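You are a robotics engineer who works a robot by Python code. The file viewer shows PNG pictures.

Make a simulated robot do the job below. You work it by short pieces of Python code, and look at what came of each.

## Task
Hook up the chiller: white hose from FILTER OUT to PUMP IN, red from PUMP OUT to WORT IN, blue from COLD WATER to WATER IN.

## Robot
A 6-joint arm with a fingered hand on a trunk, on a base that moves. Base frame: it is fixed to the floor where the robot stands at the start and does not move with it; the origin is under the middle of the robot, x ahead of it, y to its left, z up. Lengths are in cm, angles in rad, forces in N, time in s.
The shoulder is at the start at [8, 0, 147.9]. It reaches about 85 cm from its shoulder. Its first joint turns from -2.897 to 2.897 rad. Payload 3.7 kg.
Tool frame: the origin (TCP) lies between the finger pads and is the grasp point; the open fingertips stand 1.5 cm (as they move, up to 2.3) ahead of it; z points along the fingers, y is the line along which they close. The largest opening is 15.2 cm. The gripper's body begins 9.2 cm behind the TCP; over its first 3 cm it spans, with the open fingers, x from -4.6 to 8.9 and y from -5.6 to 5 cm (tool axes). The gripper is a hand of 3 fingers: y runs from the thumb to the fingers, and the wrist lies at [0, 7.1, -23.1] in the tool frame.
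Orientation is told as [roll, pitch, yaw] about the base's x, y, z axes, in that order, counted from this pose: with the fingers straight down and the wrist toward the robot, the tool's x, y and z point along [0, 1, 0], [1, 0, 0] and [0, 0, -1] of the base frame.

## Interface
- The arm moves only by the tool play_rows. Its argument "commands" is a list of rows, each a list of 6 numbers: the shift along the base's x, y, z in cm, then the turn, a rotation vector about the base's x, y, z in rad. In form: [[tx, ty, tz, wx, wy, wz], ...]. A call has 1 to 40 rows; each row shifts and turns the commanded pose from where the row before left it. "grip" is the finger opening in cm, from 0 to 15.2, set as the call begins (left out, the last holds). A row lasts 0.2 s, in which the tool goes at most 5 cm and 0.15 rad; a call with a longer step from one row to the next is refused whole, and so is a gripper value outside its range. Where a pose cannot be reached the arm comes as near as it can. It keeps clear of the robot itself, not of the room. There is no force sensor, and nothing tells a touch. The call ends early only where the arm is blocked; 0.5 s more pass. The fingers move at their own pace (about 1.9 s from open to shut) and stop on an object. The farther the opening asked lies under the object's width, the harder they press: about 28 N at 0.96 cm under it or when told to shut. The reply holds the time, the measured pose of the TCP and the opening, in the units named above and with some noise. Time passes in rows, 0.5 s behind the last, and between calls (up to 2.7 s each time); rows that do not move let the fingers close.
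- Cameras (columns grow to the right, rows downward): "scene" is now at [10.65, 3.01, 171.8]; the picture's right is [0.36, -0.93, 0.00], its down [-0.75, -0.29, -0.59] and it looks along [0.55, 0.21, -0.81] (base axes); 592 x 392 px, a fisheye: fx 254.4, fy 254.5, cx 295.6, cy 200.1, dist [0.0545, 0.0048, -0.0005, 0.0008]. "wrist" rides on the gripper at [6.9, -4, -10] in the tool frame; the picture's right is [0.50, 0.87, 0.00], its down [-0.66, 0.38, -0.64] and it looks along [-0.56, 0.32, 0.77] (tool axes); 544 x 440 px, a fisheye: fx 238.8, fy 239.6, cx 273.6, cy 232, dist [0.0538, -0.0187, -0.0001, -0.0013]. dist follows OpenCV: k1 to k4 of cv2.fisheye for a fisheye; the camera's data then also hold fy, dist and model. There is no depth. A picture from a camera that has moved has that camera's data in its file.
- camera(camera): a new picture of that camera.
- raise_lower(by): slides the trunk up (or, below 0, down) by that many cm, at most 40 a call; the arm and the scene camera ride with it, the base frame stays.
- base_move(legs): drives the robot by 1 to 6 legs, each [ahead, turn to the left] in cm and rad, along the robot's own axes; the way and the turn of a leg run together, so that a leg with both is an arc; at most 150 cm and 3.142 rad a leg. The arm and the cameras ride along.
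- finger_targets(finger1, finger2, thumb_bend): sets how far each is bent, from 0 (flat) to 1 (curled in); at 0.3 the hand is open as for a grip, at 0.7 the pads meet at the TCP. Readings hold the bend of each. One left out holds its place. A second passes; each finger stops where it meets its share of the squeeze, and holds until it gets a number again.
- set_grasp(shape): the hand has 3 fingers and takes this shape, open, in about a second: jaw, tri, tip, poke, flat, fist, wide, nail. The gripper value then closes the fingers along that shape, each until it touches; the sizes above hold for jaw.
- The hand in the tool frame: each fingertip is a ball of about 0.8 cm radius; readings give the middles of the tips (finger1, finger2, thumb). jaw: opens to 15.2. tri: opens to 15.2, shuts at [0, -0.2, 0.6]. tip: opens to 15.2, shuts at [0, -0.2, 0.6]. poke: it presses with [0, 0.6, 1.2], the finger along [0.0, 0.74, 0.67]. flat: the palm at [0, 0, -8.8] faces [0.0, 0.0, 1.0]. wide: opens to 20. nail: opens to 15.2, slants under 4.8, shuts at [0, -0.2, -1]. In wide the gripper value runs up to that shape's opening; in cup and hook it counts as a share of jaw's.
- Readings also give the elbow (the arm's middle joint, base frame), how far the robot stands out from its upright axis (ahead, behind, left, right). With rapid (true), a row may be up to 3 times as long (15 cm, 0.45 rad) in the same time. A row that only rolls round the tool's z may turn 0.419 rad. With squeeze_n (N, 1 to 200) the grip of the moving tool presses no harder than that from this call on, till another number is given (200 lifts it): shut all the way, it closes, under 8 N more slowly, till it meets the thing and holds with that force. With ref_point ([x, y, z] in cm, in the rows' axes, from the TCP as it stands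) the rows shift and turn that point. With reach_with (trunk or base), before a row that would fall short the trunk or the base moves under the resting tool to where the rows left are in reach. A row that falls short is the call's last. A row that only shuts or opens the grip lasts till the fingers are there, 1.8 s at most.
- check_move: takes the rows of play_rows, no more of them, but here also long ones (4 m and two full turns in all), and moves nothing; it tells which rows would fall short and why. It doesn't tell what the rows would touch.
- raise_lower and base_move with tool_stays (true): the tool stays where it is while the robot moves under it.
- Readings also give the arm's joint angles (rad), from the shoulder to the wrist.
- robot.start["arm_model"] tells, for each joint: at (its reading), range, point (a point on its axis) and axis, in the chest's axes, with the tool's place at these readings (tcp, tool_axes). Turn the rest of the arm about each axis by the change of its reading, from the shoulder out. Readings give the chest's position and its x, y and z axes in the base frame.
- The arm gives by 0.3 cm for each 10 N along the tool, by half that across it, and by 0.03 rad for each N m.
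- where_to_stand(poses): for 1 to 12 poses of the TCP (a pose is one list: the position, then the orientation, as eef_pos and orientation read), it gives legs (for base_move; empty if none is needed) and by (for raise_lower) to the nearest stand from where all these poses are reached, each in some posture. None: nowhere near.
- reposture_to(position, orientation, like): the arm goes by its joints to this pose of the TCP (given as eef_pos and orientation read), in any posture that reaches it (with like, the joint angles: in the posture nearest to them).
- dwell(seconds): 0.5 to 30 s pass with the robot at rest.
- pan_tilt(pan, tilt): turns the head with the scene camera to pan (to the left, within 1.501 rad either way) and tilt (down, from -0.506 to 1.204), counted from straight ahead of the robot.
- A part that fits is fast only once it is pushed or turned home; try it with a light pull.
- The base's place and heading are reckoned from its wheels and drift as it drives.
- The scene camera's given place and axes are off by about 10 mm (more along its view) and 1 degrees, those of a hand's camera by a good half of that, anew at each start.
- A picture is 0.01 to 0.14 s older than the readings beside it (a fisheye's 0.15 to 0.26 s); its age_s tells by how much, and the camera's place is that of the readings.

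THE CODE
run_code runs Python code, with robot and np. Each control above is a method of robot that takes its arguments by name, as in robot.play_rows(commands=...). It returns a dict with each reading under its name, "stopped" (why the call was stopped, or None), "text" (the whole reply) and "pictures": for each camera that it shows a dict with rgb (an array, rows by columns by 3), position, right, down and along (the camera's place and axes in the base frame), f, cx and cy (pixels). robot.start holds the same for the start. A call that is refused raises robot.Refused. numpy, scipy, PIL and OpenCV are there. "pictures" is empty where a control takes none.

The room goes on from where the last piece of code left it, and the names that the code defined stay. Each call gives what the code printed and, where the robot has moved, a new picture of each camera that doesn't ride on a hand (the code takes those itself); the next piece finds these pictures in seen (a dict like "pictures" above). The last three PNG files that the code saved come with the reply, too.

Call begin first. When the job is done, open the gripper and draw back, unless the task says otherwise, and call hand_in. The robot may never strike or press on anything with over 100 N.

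Request:
begin()

```text
The code runs in /workdir/runs/start0.
time: 0.0
eef_pos: [13.96, 40.99, 98.76]
orientation: [0.001, 0.0, 0.0]
gripper_width: 15.2
shape: jaw
bend: [0.3, 0.3, 0.3]
fingertips: [[7.28, 4.2, 0.63], [-7.28, 4.28, 0.64], [0.02, -8.44, 0.6]]
joint angles: [-1.262, 0.412, 0.0, 1.435, 0.73, -1.979, 1.517]
elbow: [13.17, 16.09, 118.03]
trunk travel left (down, up): [-84.0, 0.0]
robot x, y, heading: [-0.06, -0.22, 0.002]
stands out: [26.8, 26.8, 50.6, 30.4]
chest position: [0.05, -0.04, 148.0]
chest axes: [[1.0, 0.0, 0.0], [0.0, 1.0, -0.0001], [0.0, 0.0001, 1.0]]
head pan, tilt: [0.372, 0.941]
at 0 s; pictures: scene
```

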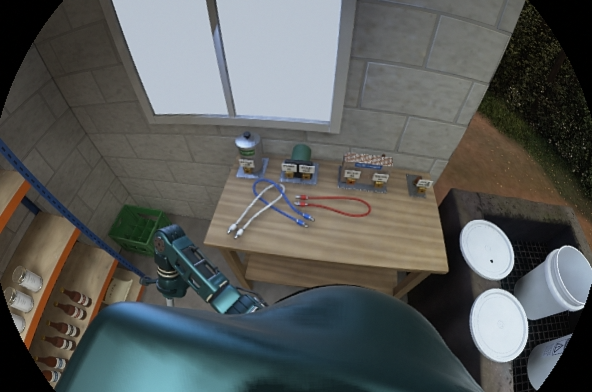

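```python
import numpy as np, cv2, json
from PIL import Image
s=robot.start
for k,v in s.items():
    if k not in('pictures',): print(k, v)
p=s['pictures']['scene']
print({k:v for k,v in p.items() if k!='rgb'})
im=Image.fromarray(p['rgb']).crop((190,110,460,290)).resize((1350,900),Image.LANCZOS); im.save('a.png')
```

```text
stopped None
text time: 0.0
eef_pos: [13.96, 40.99, 98.76]
orientation: [0.001, 0.0, 0.0]
gripper_width: 15.2
shape: jaw
bend: [0.3, 0.3, 0.3]
fingertips: [[7.28, 4.2, 0.63], [-7.28, 4.28, 0.64], [0.02, -8.44, 0.6]]
joint angles: [-1.262, 0.412, 0.0, 1.435, 0.73, -1.979, 1.517]
elbow: [13.17, 16.09, 118.03]
trunk travel left (down, up): [-84.0, 0.0]
robot x, y, heading: [-0.06, -0.22, 0.002]
stands out: [26.8, 26.8, 50.6, 30.4]
chest position: [0.05, -0.04, 148.0]
chest axes: [[1.0, 0.0, 0.0], [0.0, 1.0, -0.0001], [0.0, 0.0001, 1.0]]
head pan, tilt: [0.372, 0.941]
time 0.0
eef_pos [13.96, 40.99, 98.76]
orientation [0.001, 0.0, 0.0]
gripper_width 15.2
shape jaw
bend [0.3, 0.3, 0.3]
fingertips [[7.28, 4.2, 0.63], [-7.28, 4.28, 0.64], [0.02, -8.44, 0.6]]
joint angles [-1.262, 0.412, 0.0, 1.435, 0.73, -1.979, 1.517]
elbow [13.17, 16.09, 118.03]
trunk travel left (down, up) [-84.0, 0.0]
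robot x, y, heading [-0.06, -0.22, 0.002]
stands out [26.8, 26.8, 50.6, 30.4]
chest position [0.05, -0.04, 148.0]
chest axes [[1.0, 0.0, 0.0], [0.0, 1.0, -0.0001], [0.0, 0.0001, 1.0]]
head pan, tilt [0.372, 0.941]
arm_model {'at': [-1.2617, 0.41225, 0.0, 1.43414, 0.73007, -1.97851, 1.51704], 'range': [[-2.86234, 2.86234], [-1.15192, 2.16421], [0.0, 0.0], [0.03491, 2.56563], [-2.86234, 2.86234], [-2.00713, 0.95993], [-3.00197, 3.00197]], 'point': [[8.0, -0.02, 9.83], [8.0, -0.02, 0.01], [9.25, 3.89, -9.38], [13.14, 16.07, -29.86], [15.88, 24.65, -30.95], [21.09, 40.97, -26.11], [16.59, 40.97, -31.47]], 'axis': [[0.0, 0.0001, -1.0], [0.9526, -0.3041, -0.0001], [0.0, 0.0, 0.0], [0.9526, -0.3041, -0.0001], [0.2927, 0.9166, 0.2722], [0.765, -0.0537, -0.6418], [-0.6427, 0.0001, -0.7661]], 'slides': [False, False, False, False, False, False, False], 'tcp': [14.02, 40.97, -49.17], 'tool_axes': [[0.0, 1.0, 0.0001], [1.0, 0.0, 0.0001], [0.0001, 0.0001, -1.0]]}
{'position': array([ 10.65,   3.01, 171.8 ]), 'right': array([ 3.640e-01, -9.314e-01,  1.000e-04]), 'down': array([-0.7522, -0.2941, -0.5897]), 'along': array([ 0.5492,  0.2146, -0.8077]), 'f': 254.4, 'cx': 295.6, 'cy': 200.1, 'fy': 254.5, 'dist': array([ 0.0545,  0.0048, -0.0005,  0.0008]), 'model': 'fisheye', 'age_s': 0.178}
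at 0 s; pictures: a.png
```

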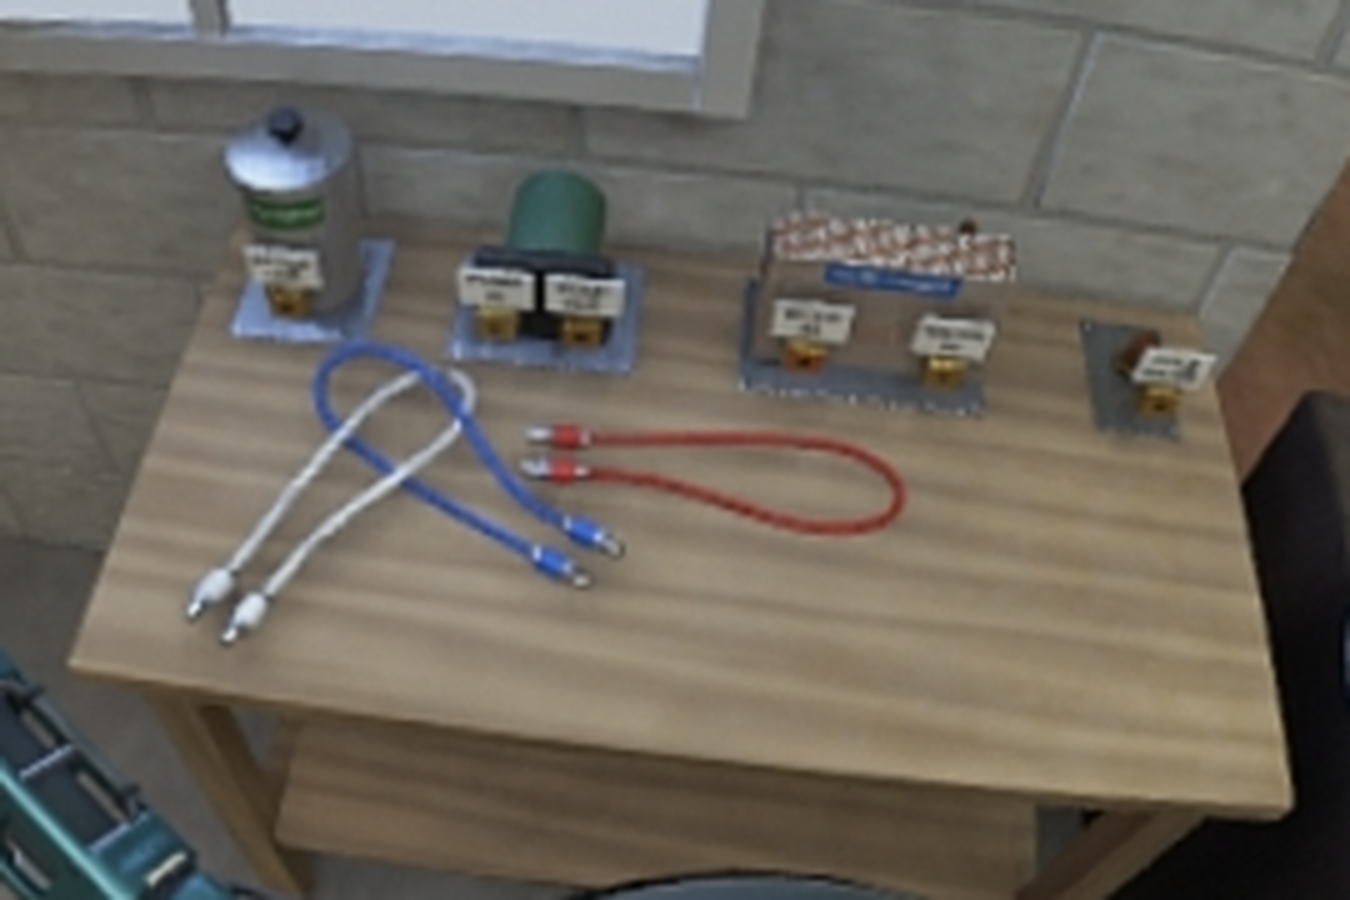

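```python
from scipy.spatial.transform import Rotation as Rot
def ray(p,u,v):
    x=(u-p['cx'])/p['f']; y=(v-p['cy'])/p.get('fy',p['f'])
    td=np.hypot(x,y); k=p['dist']; t=td
    for _ in range(20):
        f=t*(1+k[0]*t**2+k[1]*t**4+k[2]*t**6+k[3]*t**8)-td
        df=1+3*k[0]*t**2+5*k[1]*t**4+7*k[2]*t**6+9*k[3]*t**8
        t-=f/df
    sc=np.sin(t)/td if td>1e-9 else 1
    d=x*sc*np.array(p['right'])+y*sc*np.array(p['down'])+np.cos(t)*np.array(p['along'])
    return d/np.linalg.norm(d)
def proj(p,P):
    P=np.asarray(P,float); d=P-np.array(p['position'])
    x=d@np.array(p['right']); y=d@np.array(p['down']); z=d@np.array(p['along'])
    r=np.hypot(x,y); t=np.arctan2(r,z); k=p['dist']
    td=t*(1+k[0]*t**2+k[1]*t**4+k[2]*t**6+k[3]*t**8)
    sc=td/np.maximum(r,1e-9)
    return np.stack([p['cx']+p['f']*x*sc,p['cy']+p.get('fy',p['f'])*y*sc],-1)
def onz(p,u,v,z):
    d=ray(p,u,v); o=np.array(p['position']); return o+d*(z-o[2])/d[2]
def tri(obs):
    A=np.zeros((3,3)); b=np.zeros(3)
    for p,u,v in obs:
        d=ray(p,u,v); M=np.eye(3)-np.outer(d,d); A+=M; b+=M@np.array(p['position'])
    X=np.linalg.solve(A,b)
    return X,[np.round(proj(p,X)-[u,v],1).tolist() for p,u,v in obs]
R0=np.array([[0,1,0],[1,0,0],[0,0,-1.]]).T
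def o2R(o): return Rot.from_euler('xyz',o).as_matrix()@R0
def R2o(R): return Rot.from_matrix(R@R0.T).as_euler('xyz')
def save(p,name,box=None,sc=2):
    im=Image.fromarray(p['rgb'])
    if box: im=im.crop(box)
    im=im.resize((int(im.width*sc),int(im.height*sc)),Image.BICUBIC); im.save(name)
p0=s['pictures']['scene']
for z in (70,80,90):
    print(z,[np.round(onz(p0,190+u/5,110+v/5,z),1).tolist() for u,v in [(70,662),(1292,805),(1195,318),(240,232)]])
r=robot.camera(camera='wrist'); w=r['pictures']['wrist']; print({k:v for k,v in w.items() if k!='rgb'}); save(w,'w.png')
```

```text
70 [[42.1, 60.5, 70.0], [67.9, -49.9, 70.0], [126.3, -35.9, 70.0], [97.0, 72.7, 70.0]]
80 [[39.0, 54.9, 80.0], [62.3, -44.7, 80.0], [115.0, -32.1, 80.0], [88.5, 65.9, 80.0]]
90 [[35.9, 49.2, 90.0], [56.7, -39.5, 90.0], [103.6, -28.2, 90.0], [80.0, 59.0, 90.0]]
{'position': array([  9.99,  47.93, 108.66]), 'right': array([8.662e-01, 4.996e-01, 5.000e-04]), 'down': array([ 0.3818, -0.6625,  0.6445]), 'along': array([ 0.3223, -0.558 , -0.7646]), 'f': 238.8, 'cx': 273.6, 'cy': 232.0, 'fy': 239.6, 'dist': array([ 0.0538, -0.0187, -0.0001, -0.0013]), 'model': 'fisheye', 'age_s': 0.196}
at 0 s; pictures: w.png
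```

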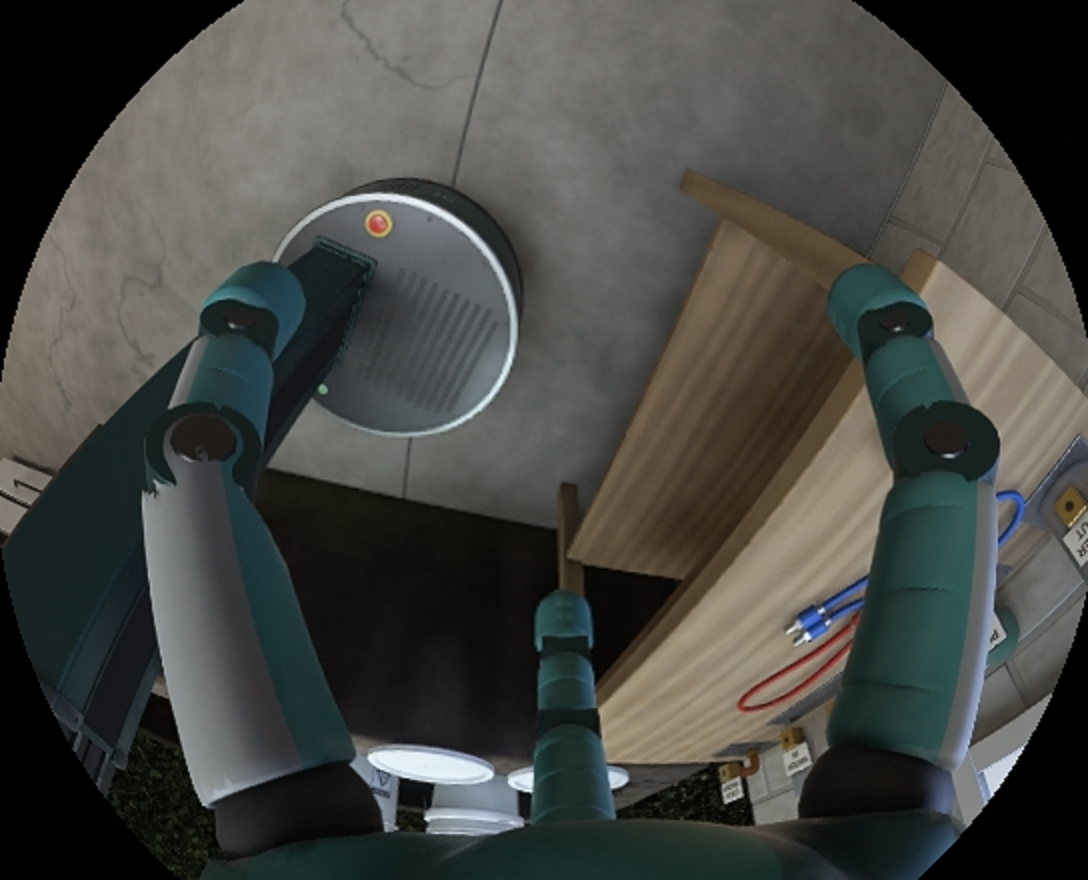

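```python
def S(u,v): return (p0,190+u/5-0.4,110+v/5-0.4)
print(tri([S(70,662),(w,937/2,260/2)]))
print(tri([S(288,300),(w,1070/2,506/2)]))
print(tri([S(940,372),(w,790/2,738/2)]))
print(tri([S(903,490),(w,741/2,703/2)]))
print(tri([S(585,580),(w,790/2,630/2)]))
```

```text
(array([40.87765891, 58.49029433, 75.07880434]), [[-0.7, -0.9], [-2.7, 0.5]])
(array([79.42199371, 55.68036113, 83.77659685]), [[-1.7, -1.4], [-3.6, 0.6]])
(array([92.70527958, -5.14254067, 84.7466558 ]), [[-0.7, -1.3], [-1.6, -0.3]])
(array([82.20265859, -5.66156491, 78.30955192]), [[0.3, 1.0], [1.2, 0.3]])
(array([62.6437762 , 18.58212893, 80.3350641 ]), [[-0.4, -0.9], [-1.6, -0.3]])
at 0 s; pictures: none, as the robot has not moved
```

```python
ST={'r':None}
def upd(r):
    ST['r']=r; ST['p']=np.array(r['eef_pos'],float); ST['R']=o2R(r['orientation']); return r
def brief(r):
    print('t',r['time'],'pos',r['eef_pos'],'ori',r['orientation'],'w',r['gripper_width'],'stop',r['stopped'],'q',r['joint angles'])
def rows_to(P,R,p=None,Rc=None,step=4.0,astep=0.12,n=None):
    p=ST['p'] if p is None else p; Rc=ST['R'] if Rc is None else Rc
    d=np.array(P,float)-p; wv=Rot.from_matrix(R@Rc.T).as_rotvec()
    if n is None: n=int(max(1,np.ceil(np.linalg.norm(d)/step),np.ceil(np.linalg.norm(wv)/astep)))
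    return [list(map(float,np.r_[d/n,wv/n]))]*n
upd(r)
r=upd(robot.play_rows(commands=rows_to([18,36,118],ST['R']))); brief(r)
r=upd(robot.base_move(legs=[[0,0.23],[14,0]])); print(r['text'])
r=upd(robot.pan_tilt(pan=0,tilt=0.95))
```

```text
Traceback (most recent call last):
  File "code4", line 12, in <module>
    upd(r)
    ~~~^^^
  File "code4", line 4, in upd
    ST['r']=r; ST['p']=np.array(r['eef_pos'],float); ST['R']=o2R(r['orientation']); return r
                                ~^^^^^^^^^^^
KeyError: 'eef_pos'
at 0 s; pictures: none, as the robot has not moved
```

```python
upd(s)
r=upd(robot.play_rows(commands=rows_to([18,36,118],ST['R']))); brief(r)
r=upd(robot.base_move(legs=[[0,0.23],[14,0]])); print(r['text'])
r=robot.pan_tilt(pan=0,tilt=0.95); print(r.keys())
```

```text
t 0.6 pos [14.18, 40.78, 99.72] ori [0.001, 0.0, 0.0] w 15.2 stop None q [-1.255, 0.412, 0.0, 1.473, 0.742, -2.011, 1.541]
time: 3.2
eef_pos: [18.56, 46.12, 99.72]
orientation: [0.002, 0.002, 0.226]
gripper_width: 15.2
shape: jaw
bend: [0.3, 0.3, 0.3]
fingertips: [[7.28, 4.2, 0.63], [-7.28, 4.28, 0.64], [0.02, -8.44, 0.6]]
joint angles: [-1.255, 0.412, 0.0, 1.473, 0.742, -2.011, 1.539]
elbow: [22.95, 21.58, 118.13]
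trunk travel left (down, up): [-84.0, 0.0]
robot x, y, heading: [13.61, 2.92, 0.233]
stands out: [26.9, 26.8, 50.3, 30.4]
chest position: [13.91, 3.11, 148.04]
chest axes: [[0.9748, 0.2231, -0.0018], [-0.2231, 0.9748, -0.0001], [0.0017, 0.0005, 1.0]]
head pan, tilt: [0.372, 0.941]
dict_keys(['stopped', 'text', 'time', 'eef_pos', 'orientation', 'gripper_width', 'shape', 'bend', 'fingertips', 'joint angles', 'elbow', 'trunk travel left (down, up)', 'robot x, y, heading', 'stands out', 'chest position', 'chest axes', 'head pan, tilt', 'pictures'])
at 4 s; pictures: scene
```

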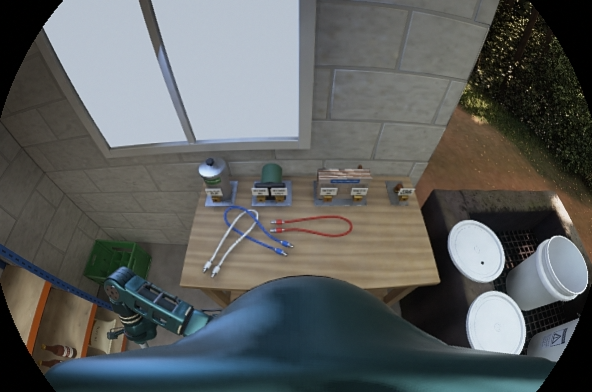

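```python
upd(r); print(r['text'])
AM=s['arm_model']; AT=np.array(AM['at']); PT=np.array(AM['point']); AX=np.array(AM['axis']); RG=np.array(AM['range'])
TCP0=np.array(AM['tcp']); RT0=np.array(AM['tool_axes']).T
def fk(q,allp=False):
    R=np.eye(3); t=np.zeros(3); pts=[]
    for i in range(7):
        pts.append(R@PT[i]+t)
        if i==2: continue
        Ri=Rot.from_rotvec(AX[i]/np.linalg.norm(AX[i])*(q[i]-AT[i])).as_matrix()
        t=t+R@(PT[i]-Ri@PT[i]); R=R@Ri
    if allp: return R@TCP0+t,R@RT0,np.array(pts)
    return R@TCP0+t,R@RT0
from scipy.optimize import least_squares
IDX=[0,1,3,4,5,6]
def ik(P,R,q0):
    def f(x):
        q=np.zeros(7); q[IDX]=x; p,Rr=fk(q)
        return np.r_[(p-P),30*Rot.from_matrix(Rr@R.T).as_rotvec()]
    x0=np.clip(np.array(q0)[IDX],RG[IDX,0]+1e-3,RG[IDX,1]-1e-3)
    o=least_squares(f,x0,bounds=(RG[IDX,0],RG[IDX,1]),max_nfev=60)
    q=np.zeros(7); q[IDX]=o.x
    return q,np.linalg.norm(o.fun)
def allik(P,R,n=14):
    rng=np.random.default_rng(0); sols=[]
    for _ in range(n):
        q0=RG[:,0]+rng.random(7)*(RG[:,1]-RG[:,0]); q0[0]=rng.uniform(-1,1); q0[1]=rng.uniform(0,1.2); q0[3]=1.3
        q,e=ik(P,R,q0)
        if e<0.05 and not any(np.abs(q-x).max()<0.05 for x in sols): sols.append(q)
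    return sols
def Rx(a): return Rot.from_rotvec([a,0,0]).as_matrix()
def Ry(a): return Rot.from_rotvec([0,a,0]).as_matrix()
def Rz(a): return Rot.from_rotvec([0,0,a]).as_matrix()
# grasp orientation: plug nose heading h (rad, in frame), lean a (fingers lean toward nose), camera on the hose side
def Rg(h,a): return Rz(h)@Ry(-a)@Rz(np.pi/2)@R0
print(np.round(Rg(0,0.5),2))
np.set_printoptions(precision=2,suppress=True,linewidth=160)
for dz in (-45,-55):
  for name,P,R in [('ins mid',[52,0,dz],Rg(0,.5)),('ins L',[52,40,dz],Rg(0,.5)),('ins R',[52,-45,dz],Rg(0,.5)),
                 ('pick red',[52,15,dz-6],Rg(1.57,.5)),('pick blue',[45,10,dz-6],Rg(-2.1,.5)),('pick white',[38,42,dz-6],Rg(2.8,.5))]:
    print(dz,name,[q for q in allik(np.array(P,float),R)])
```

```text
time: 4.5
eef_pos: [18.43, 46.03, 99.65]
orientation: [0.002, 0.0, 0.226]
gripper_width: 15.2
shape: jaw
bend: [0.3, 0.3, 0.3]
fingertips: [[7.28, 4.2, 0.63], [-7.28, 4.28, 0.64], [0.02, -8.44, 0.6]]
joint angles: [-1.255, 0.412, 0.0, 1.473, 0.742, -2.011, 1.539]
elbow: [22.95, 21.58, 118.13]
trunk travel left (down, up): [-84.0, 0.0]
robot x, y, heading: [13.61, 2.92, 0.233]
stands out: [26.8, 26.8, 50.3, 30.4]
chest position: [13.76, 3.17, 148.03]
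chest axes: [[0.9748, 0.2232, -0.0003], [-0.2232, 0.9748, -0.0002], [0.0002, 0.0003, 1.0]]
head pan, tilt: [0.002, 0.951]
[[-0.88  0.    0.48]
 [ 0.    1.    0.  ]
 [-0.48  0.   -0.88]]
-45 ins mid [array([-0.21,  0.15,  0.  ,  1.88, -0.79, -1.67, -1.4 ])]
-45 ins L []
-45 ins R [array([ 0.86,  0.66,  0.  ,  1.04, -0.19, -0.89, -2.18])]
-45 pick red [array([-0.11,  0.22,  0.  ,  1.55,  0.36, -1.01, -2.92])]
-45 pick blue []
-45 pick white [array([-0.69,  0.66,  0.  ,  0.81,  0.79, -1.13,  2.56])]
-55 ins mid [array([-0.21,  0.11,  0.  ,  1.54, -0.8 , -1.4 , -1.14])]
-55 ins L []
-55 ins R []
-55 pick red [array([-0.11,  0.26,  0.  ,  1.11, -2.63,  0.64, -0.01])]
-55 pick blue []
-55 pick white []
at 4 s; pictures: none, as the robot has not moved
```

```python
TH=0.228; RT=Rz(TH)
def B(P): return RT@np.array(P,float)
def T(P): return RT.T@np.array(P,float)
def chest():
    r=ST['r']; return np.array(r['chest position']),np.array(r['chest axes']).T
def toC(P,R):
    c,A=chest(); return A.T@(np.array(P)-c),A.T@R
def RG_(h,a): return RT@Rg(h,a)
P=B([58,0,103]); R=RG_(0,0.2)
sol=allik(*toC(P,R)); print(sol)
r=upd(robot.reposture_to(position=list(P),orientation=list(R2o(R)),like=list(sol[0]))); brief(r)
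def wc(name='w.png',sc=2):
    robot.dwell(seconds=0.5)
    w=robot.camera(camera='wrist')['pictures']['wrist']; 
    if name: save(w,name,sc=sc)
    return w
w1=wc()
```

```text
[array([-0.23,  0.14,  0.  ,  2.  , -0.8 , -1.98, -1.66])]
t 8.6 pos [56.42, 13.07, 102.95] ori [-0.199, -0.001, 1.798] w 15.2 stop None q [-0.222, 0.14, 0.0, 1.997, -0.799, -1.977, -1.67]
at 9 s; pictures: scene, w.png
```

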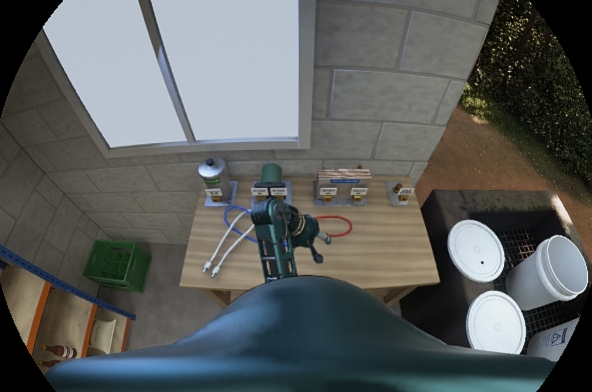

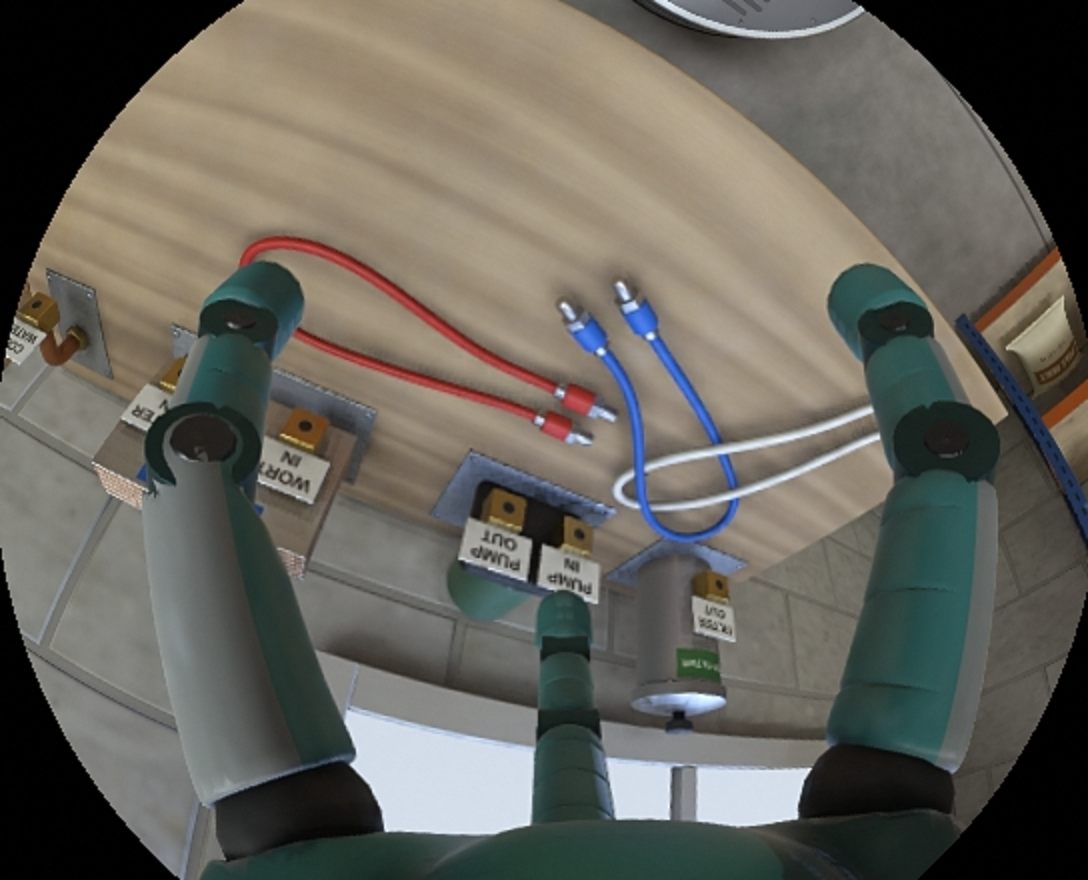

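```python
def view(p,target,name=None,fov=40,size=(900,700),up=(0,0,1)):
    o=np.array(p['position']); z=np.array(target,float)-o; z/=np.linalg.norm(z)
    x=np.cross(z,up); x/=np.linalg.norm(x); y=np.cross(z,x)
    W,H=size; f=W/2/np.tan(np.radians(fov/2))
    uu,vv=np.meshgrid(np.arange(W)-W/2,np.arange(H)-H/2)
    D=uu[...,None]*x+vv[...,None]*y+f*z
    m=proj(p,o+D).astype(np.float32)
    im=cv2.remap(p['rgb'],m[...,0],m[...,1],cv2.INTER_CUBIC)
    if name: Image.fromarray(im).save(name)
    return im,m
def ortho(p,z,x0,x1,y0,y1,name=None,pp=12,grid=5):
    xs=np.arange(x1,x0,-1/pp); ys=np.arange(y1,y0,-1/pp)
    YY,XX=np.meshgrid(ys,xs); Pw=np.stack([XX,YY,np.full_like(XX,z)],-1)@RT.T
    m=proj(p,Pw).astype(np.float32); im=cv2.remap(p['rgb'],m[...,0],m[...,1],cv2.INTER_CUBIC).copy()
    if grid:
        ov=im.copy()
        for x in np.arange(np.ceil(x0/grid)*grid,x1,grid):
            v=int(round((x1-x)*pp)); cv2.line(ov,(0,v),(im.shape[1],v),(255,255,0),1); cv2.putText(im,'%g'%x,(2,v-2),0,0.45,(255,255,0),1); cv2.putText(ov,'%g'%x,(2,v-2),0,0.45,(255,255,0),1)
        for y in np.arange(np.ceil(y0/grid)*grid,y1,grid):
            u=int(round((y1-y)*pp)); cv2.line(ov,(u,0),(u,im.shape[0]),(255,255,0),1); cv2.putText(im,'%g'%y,(u+2,12),0,0.45,(255,255,0),1); cv2.putText(ov,'%g'%y,(u+2,12),0,0.45,(255,255,0),1)
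        im=cv2.addWeighted(im,0.7,ov,0.3,0)
    if name: Image.fromarray(im).save(name)
    return im
def mv(P,R,step=4.0,astep=0.12,n=None,v=True,**kw):
    rows=rows_to(P,R,step=step,astep=astep,n=n)
    r=upd(robot.play_rows(commands=rows,**kw))
    e=np.linalg.norm(ST['p']-P)
    if v or e>0.5 or r['stopped']: print('T pos',T(ST['p']),'err %.2f'%e,'aerr %.3f'%np.linalg.norm(Rot.from_matrix(R@ST['R'].T).as_rotvec()),'w',r['gripper_width'],'stop',r['stopped'],'q',r['joint angles'])
    return r
VW=[]
def shot(name='w.png',sc=2):
    w=wc(name,sc); w['tp']=ST['p'].copy(); w['tR']=ST['R'].copy(); VW.append(w); print('view',len(VW)-1); return w
w1['tp']=ST['p'].copy(); w1['tR']=ST['R'].copy(); VW.append(w1)
mv(B([72,6,92]),RG_(0,0.35)); w2=shot('w2.png')
mv(B([70,14,90]),RG_(0,0.35)); w3=shot('w3.png')
```

```text
T pos [72.14  6.18 92.17] err 0.29 aerr 0.003 w 15.2 stop None q [-0.305, 0.466, 0.0, 1.04, -0.766, -1.468, -1.07]
view 1
T pos [70.01 13.95 89.78] err 0.23 aerr 0.007 w 15.2 stop None q [-0.487, 0.539, 0.0, 0.819, -0.77, -1.487, -0.834]
view 2
at 13 s; pictures: scene, w2.png, w3.png
```

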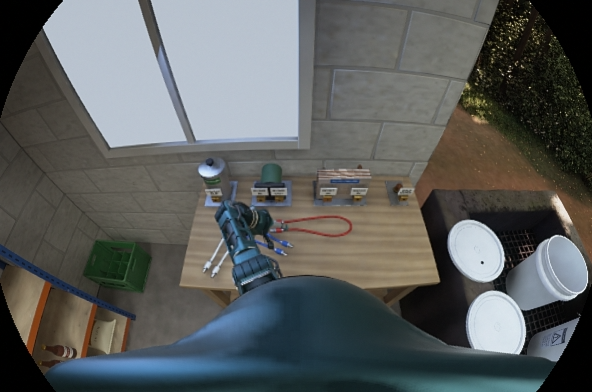

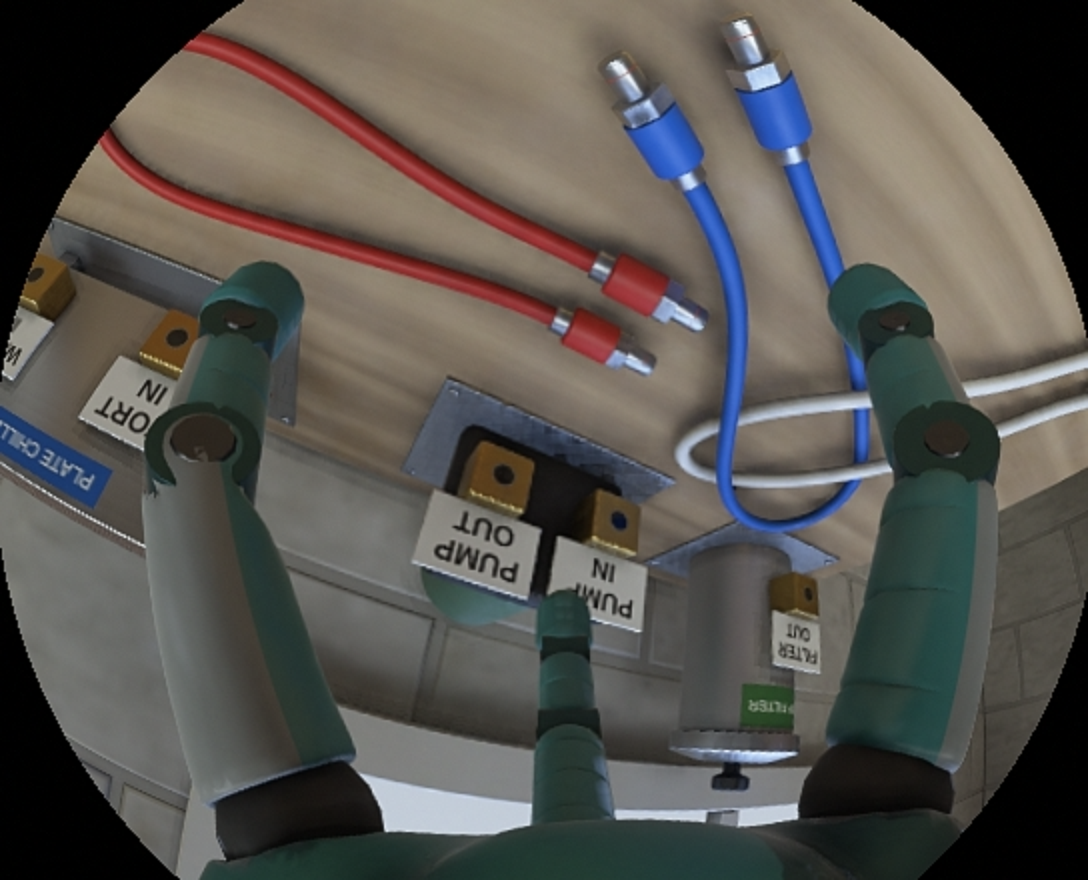

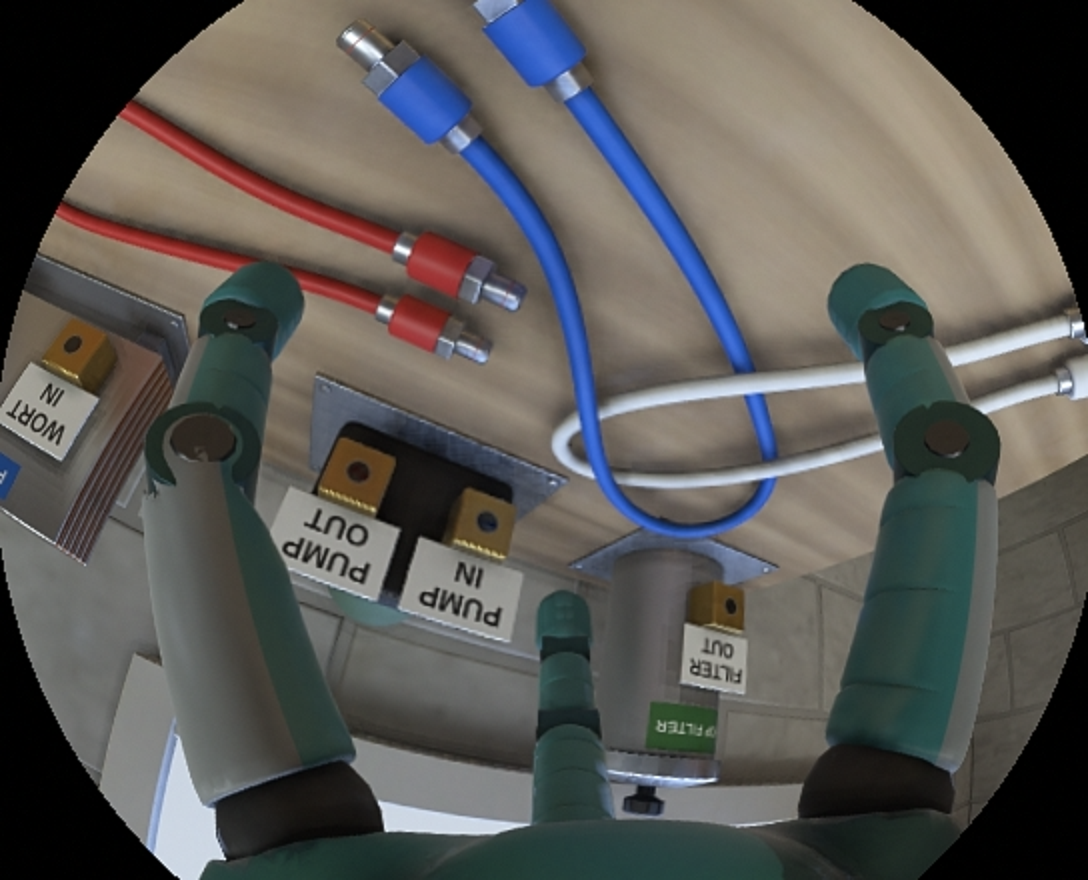

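```python
def O(i,u,v): return (VW[i],u/2-0.25,v/2-0.25)
for n,ob in [('pump out',[O(0,508,509),O(1,503,474),O(2,357,471)]),('pump in',[O(0,579,536),O(1,619,521),O(2,487,521)]),
   ('filter',[O(0,718,586),O(1,810,597),O(2,730,607)]),('wort',[O(0,307,428),O(1,177,338),O(2,72,344)]),('water',[O(1,36,274),(p0,190+940/5-.4,110+372/5-.4)]),
   ('plate corner',[O(0,471,450),O(1,448,376),O(2,315,373)]),('plate corner2',[O(0,615,512),O(1,676,481),O(2,568,479)]),
   ('red tip near',[O(0,616,417),O(1,706,323),O(2,524,298)]),('red tip far',[O(0,592,440),O(1,654,367),O(2,491,353)]),('blue tip',[O(0,563,302),O(1,613,58),O(2,348,30)])]:
    X,e=tri(ob); print(n,T(X),e)
view(VW[2],B([88,12,87]),'a.png',fov=45)
view(VW[1],B([88,12,87]),'b.png',fov=45)
ortho(VW[2],78,55,90,-5,55,'c.png',pp=18);
```

```text
pump out [85.74  9.15 85.42] [[-0.4, -0.9], [0.4, 1.4], [0.2, 0.2]]
pump in [85.86 17.45 85.25] [[-0.2, -0.7], [-0.2, 0.8], [0.5, 0.4]]
filter [84.72 36.94 85.74] [[0.5, -0.4], [-0.5, -0.1], [-0.3, 0.6]]
wort [ 85.46 -11.14  85.86] [[-0.2, -1.1], [0.8, 1.3], [-0.6, 0.4]]
water [ 87.96 -26.3   84.76] [[0.1, 2.6], [0.2, 0.8]]
plate corner [85.84  4.16 80.4 ] [[-0.3, -0.4], [0.6, 1.1], [-0.2, -0.5]]
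plate corner2 [86.34 22.45 79.85] [[0.4, -0.7], [-0.7, 0.7], [0.1, 0.4]]
red tip near [72.62 12.66 81.71] [[0.1, -0.9], [0.2, 1.1], [-0.5, 0.7]]
red tip far [76.79 12.86 81.24] [[-0.2, -0.3], [0.2, 0.7], [0.0, -0.1]]
blue tip [65.52  3.05 81.84] [[-0.5, -0.7], [2.0, 2.1], [-1.1, -0.5]]
at 13 s; pictures: a.png, b.png, c.png
```

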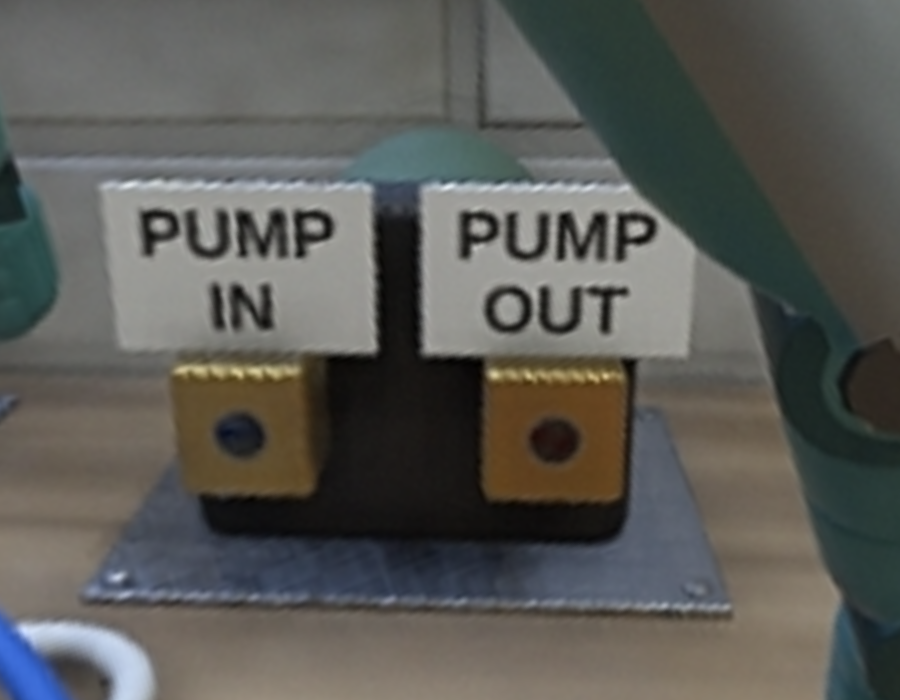

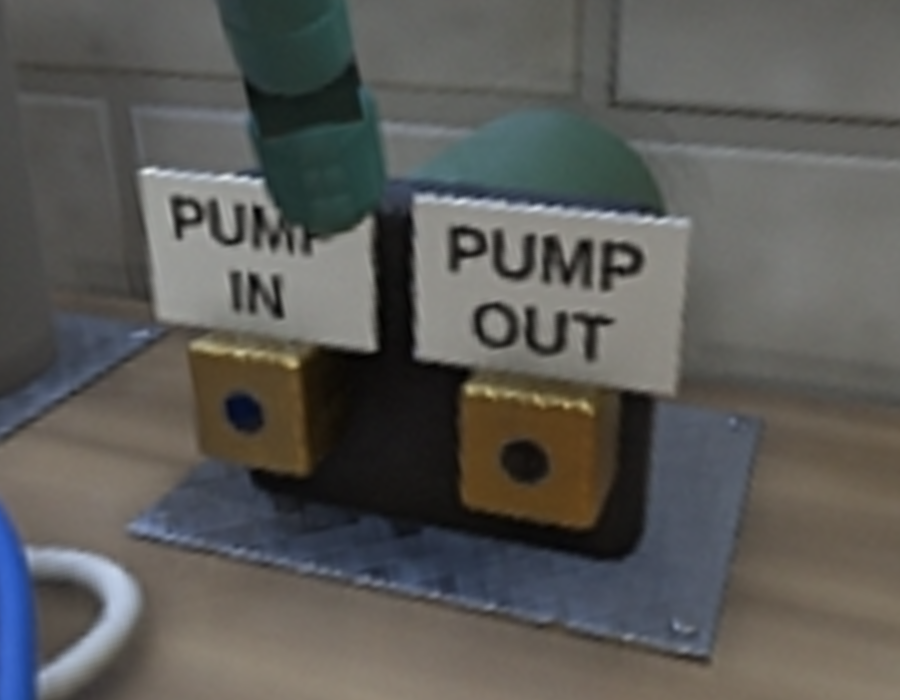

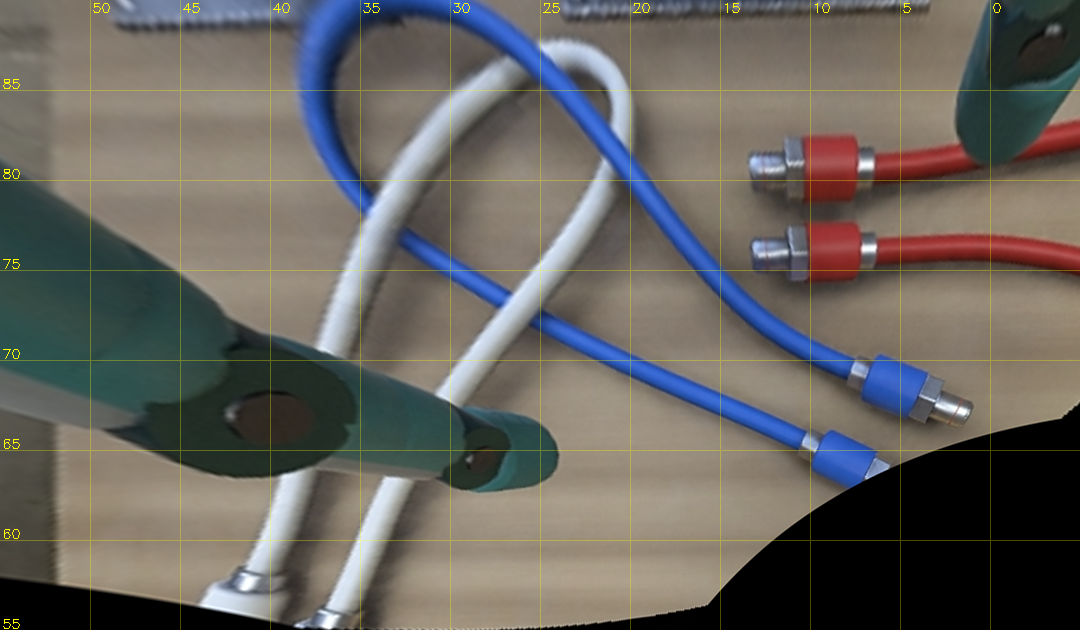

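```python
mv(B([62,4,100]),RG_(0,0.3))
for b in [0.0,0.15,0.3,0.45,0.55,0.6,0.65]:
    r=upd(robot.finger_targets(finger1=b,finger2=b,thumb_bend=b)); print(b,r['bend'],r['fingertips'],r['gripper_width'])
    if b==0.6: wc('a.png')
r=upd(robot.finger_targets(finger1=.3,finger2=.3))
for b in [0.7,0.8,0.9,1.0]:
    r=upd(robot.finger_targets(thumb_bend=b)); print(b,r['bend'],r['fingertips'],r['gripper_width'])
wc('b.png')
r=upd(robot.finger_targets(finger1=.6,finger2=.6)); print(r['bend'],r['fingertips'])
wc('c.png');
```

```text
T pos [61.85  3.81 99.86] err 0.28 aerr 0.008 w 15.2 stop None q [-0.325, 0.171, 0.0, 1.803, -0.789, -1.847, -1.422]
0.0 [0.03, 0.03, 0.0] [[9.93, 5.71, -1.27], [-9.94, 5.71, -1.18], [0.0, -11.55, -1.52]] 18.38
0.15 [0.15, 0.15, 0.02] [[8.77, 5.14, -0.35], [-8.77, 5.14, -0.32], [-0.07, -10.23, -0.26]] 16.16
0.3 [0.3, 0.3, 0.28] [[7.3, 4.2, 0.66], [-7.3, 4.25, 0.64], [-0.02, -8.42, 0.52]] 13.15
0.45 [0.44, 0.44, 0.39] [[5.06, 2.93, 0.7], [-5.02, 2.89, 0.61], [0.03, -6.31, 0.8]] 8.98
0.55 [0.55, 0.55, 0.55] [[3.32, 1.9, 0.6], [-3.22, 1.92, 0.58], [0.0, -3.65, 0.56]] 4.97
0.6 [0.6, 0.6, 0.6] [[2.41, 1.47, 0.58], [-2.42, 1.4, 0.61], [-0.04, -2.66, 0.53]] 3.21
0.65 [0.65, 0.65, 0.65] [[1.52, 0.86, 0.57], [-1.63, 0.96, 0.67], [0.02, -1.78, 0.58]] 1.61
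0.7 [0.3, 0.3, 0.7] [[7.29, 4.22, 0.58], [-7.37, 4.17, 0.69], [0.05, -0.79, 0.67]] 7.38
0.8 [0.3, 0.3, 0.78] [[7.29, 4.22, 0.58], [-7.37, 4.17, 0.69], [0.0, 0.94, -0.68]] 6.62
0.9 [0.3, 0.3, 0.94] [[7.29, 4.22, 0.58], [-7.37, 4.17, 0.69], [0.08, 2.29, -2.49]] 6.69
1.0 [0.3, 0.3, 1.0] [[7.29, 4.22, 0.58], [-7.37, 4.17, 0.69], [-0.07, 2.79, -4.45]] 7.52
[0.59, 0.59, 1.0] [[2.52, 1.36, 0.71], [-2.52, 1.43, 0.76], [-0.02, 2.78, -4.35]]
at 29 s; pictures: scene, a.png, b.png, c.png
```

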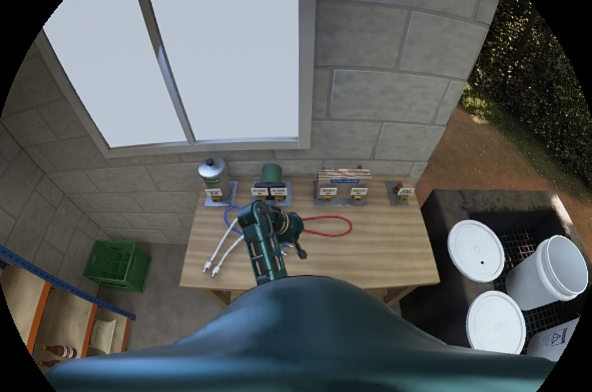

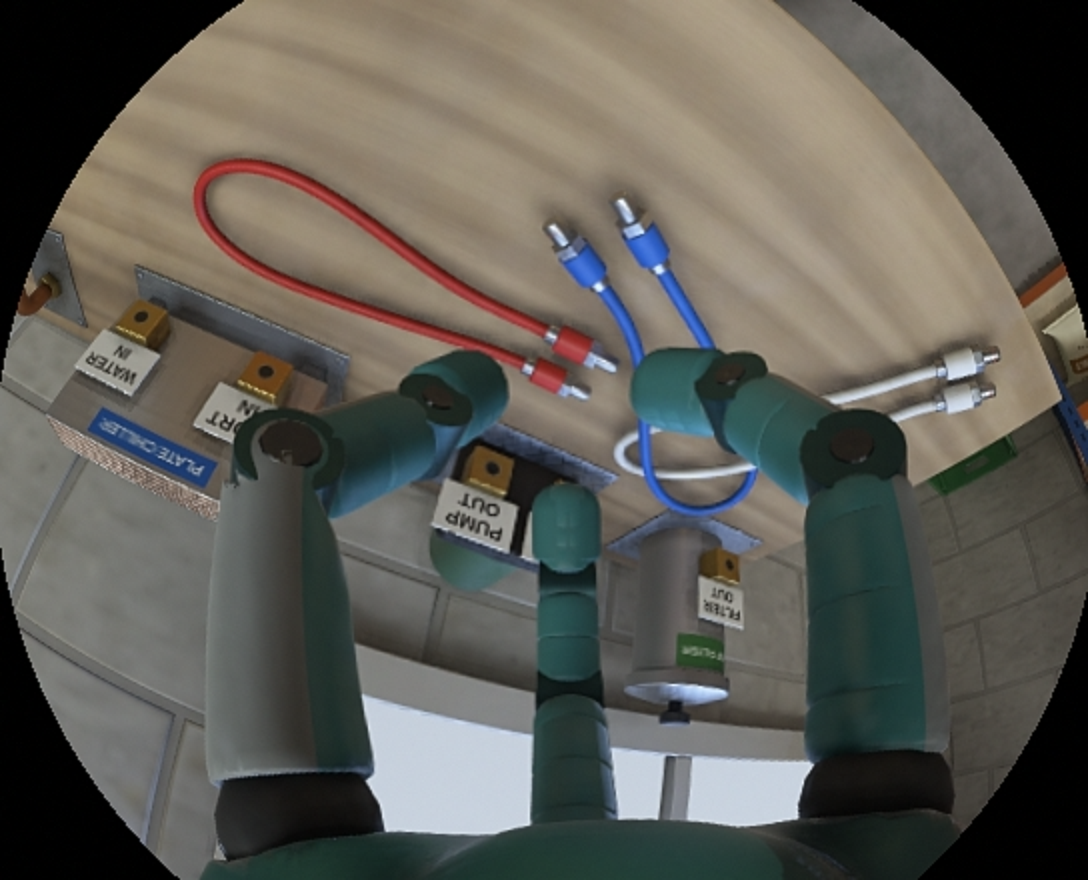

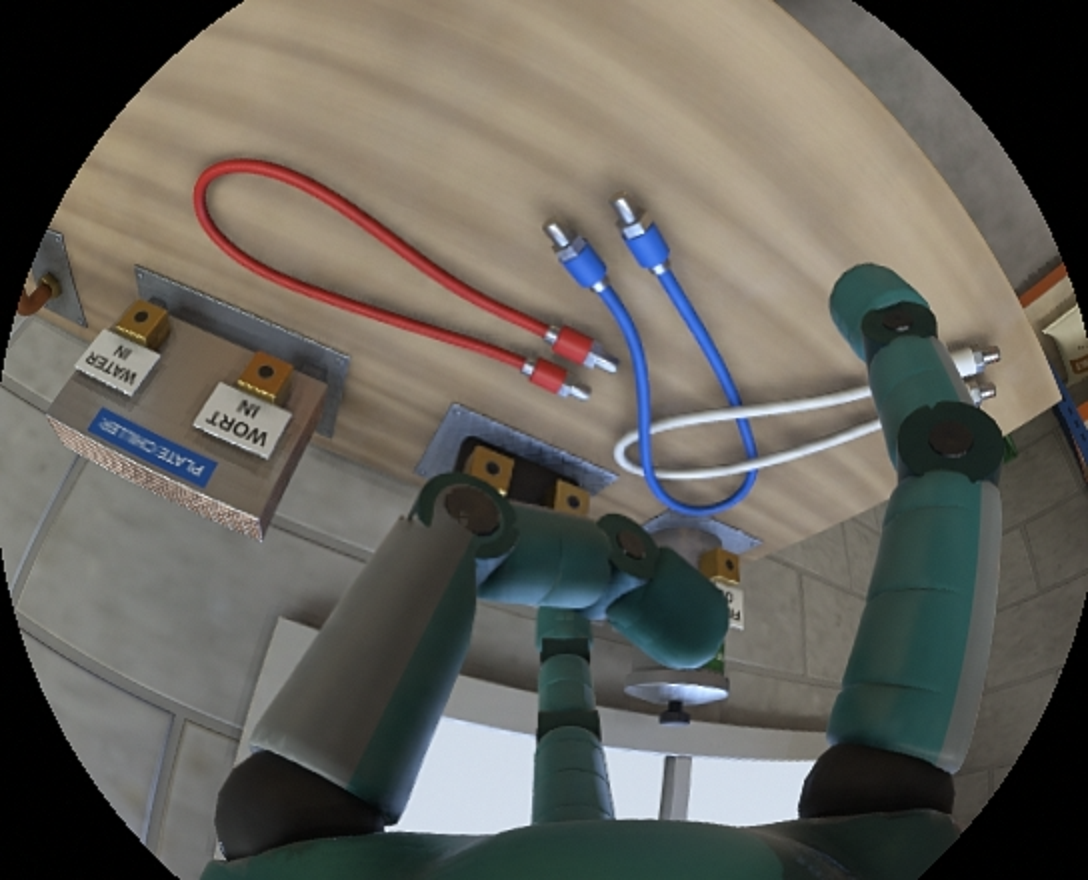

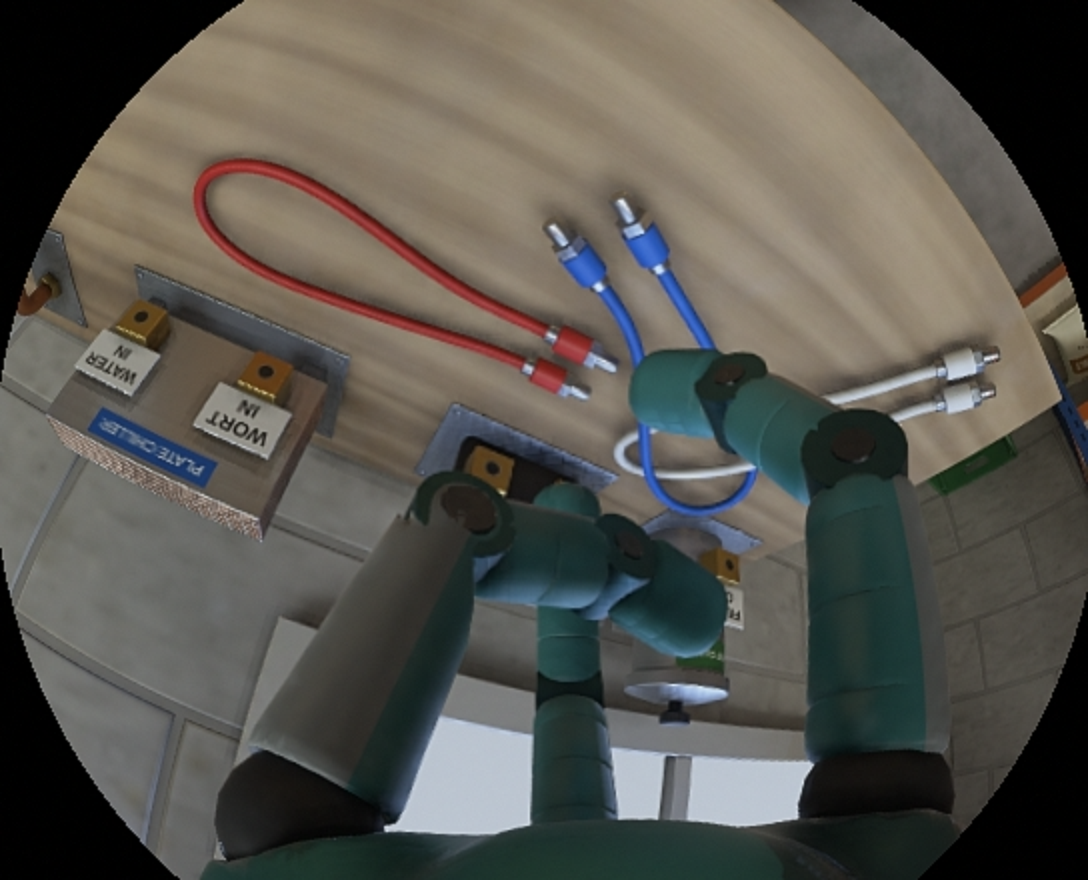

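```python
r=upd(robot.set_grasp(shape='jaw')); print(r['fingertips'])
# reading noise
ps=[robot.camera(camera='wrist')['pictures']['wrist'] for _ in range(5)]
print(np.array([np.r_[p['position'],p['along']*100] for p in ps]))
def Rc(h,a,k=0):
    # k=0 thumb on nose/top side; k in units of 60 deg roll about tool z
    n=np.array([np.cos(h),np.sin(h),0]); u=np.array([0,0,1.])
    z=np.sin(a)*n-np.cos(a)*u; y=-(np.cos(a)*n+np.sin(a)*u); x=np.cross(y,z)
    return RT@np.c_[x,y,z]@Rz(k*np.pi/3)
def margin(q): return np.min(np.minimum(q-RG[:,0],RG[:,1]-q)[IDX])
def feas(PT_,R,base,zc,n=10):
    c=B([base[0],base[1],zc]); A=Rz(TH+(base[2] if len(base)>2 else 0))
    return allik(A.T@(B(PT_)-c),A.T@R,n)
for zc in (115,125,135):
    for nm,P,R in [('chuck filter',[82,37,85.4],Rc(0,.92)),('chuck pumpin',[82,17,85.4],Rc(0,.92)),('chuck stage',[70,30,81],Rc(0,.92)),('chuck stage near',[62,30,81],Rc(0,.92)),
        ('A filter',[82,37,85.4],Rc(0,.25,3)),('A white',[53,39,81],Rc(2.8,.2,3))]:
        print(zc,nm,feas(P,R,(19,24),zc))
```

```text
[[4.42, 2.52, 0.55], [-4.39, 2.52, 0.57], [0.03, -4.77, 0.57]]
[[ 51.06  11.75 107.39  66.46  48.86 -56.53]
 [ 51.06  11.75 107.39  66.46  48.86 -56.53]
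 [ 51.06  11.75 107.38  66.46  48.86 -56.53]
 [ 51.06  11.75 107.38  66.46  48.87 -56.53]
 [ 51.06  11.75 107.38  66.45  48.87 -56.53]]
115 chuck filter [array([-0.38,  0.22,  0.  ,  1.92,  2.46,  0.64,  0.56]), array([-0.38,  0.22,  0.  ,  1.92, -0.68, -0.64, -2.59])]
115 chuck pumpin [array([ 0.21,  0.18,  0.  ,  1.99, -2.75,  0.58, -0.32]), array([ 0.21,  0.18,  0.  ,  1.99,  0.39, -0.58,  2.82])]
115 chuck stage [array([-0.29, -0.21,  0.  ,  2.24,  2.5 ,  0.49,  0.56]), array([-0.29, -0.21,  0.  ,  2.24, -0.64, -0.5 , -2.58])]
115 chuck stage near [array([-0.45, -0.45,  0.  ,  2.41,  2.16,  0.55,  0.88]), array([-0.45, -0.45,  0.  ,  2.41, -0.98, -0.55, -2.26])]
115 A filter []
115 A white []
125 chuck filter [array([-0.38,  0.15,  0.  ,  1.63,  1.94,  0.41,  1.15]), array([-0.38,  0.15,  0.  ,  1.63, -1.2 , -0.41, -1.99])]
125 chuck pumpin [array([ 0.21,  0.1 ,  0.  ,  1.7 ,  0.89, -0.27,  2.28]), array([ 0.21,  0.1 ,  0.  ,  1.7 , -2.25,  0.27, -0.86])]
125 chuck stage [array([-0.29, -0.25,  0.  ,  1.89,  1.63,  0.29,  1.49]), array([-0.29, -0.25,  0.  ,  1.89, -1.51, -0.29, -1.65])]
125 chuck stage near [array([-0.45, -0.47,  0.  ,  2.04,  1.45,  0.46,  1.68]), array([-0.45, -0.47,  0.  ,  2.04, -1.69, -0.46, -1.46])]
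125 A filter []
125 A white [array([-0.59,  0.07,  0.  ,  2.18, -0.42, -1.91, -2.42])]
135 chuck filter [array([-0.38,  0.19,  0.  ,  1.19,  1.03,  0.45,  2.14]), array([-0.38,  0.19,  0.  ,  1.19, -2.11, -0.45, -1.01])]
135 chuck pumpin [array([ 0.21,  0.13,  0.  ,  1.27,  2.36, -0.3 ,  0.77]), array([ 0.21,  0.13,  0.  ,  1.27, -0.78,  0.3 , -2.37])]
135 chuck stage [array([-0.29, -0.18,  0.  ,  1.43,  0.69,  0.46,  2.49]), array([-0.29, -0.18,  0.  ,  1.43, -2.45, -0.46, -0.65])]
135 chuck stage near [array([-0.45, -0.38,  0.  ,  1.58,  0.87,  0.61,  2.34]), array([-0.45, -0.38,  0.  ,  1.58, -2.27, -0.61, -0.8 ])]
135 A filter []
135 A white [array([-0.59, -0.03,  0.  ,  1.89, -0.39, -1.55, -2.27])]
at 31 s; pictures: scene
```

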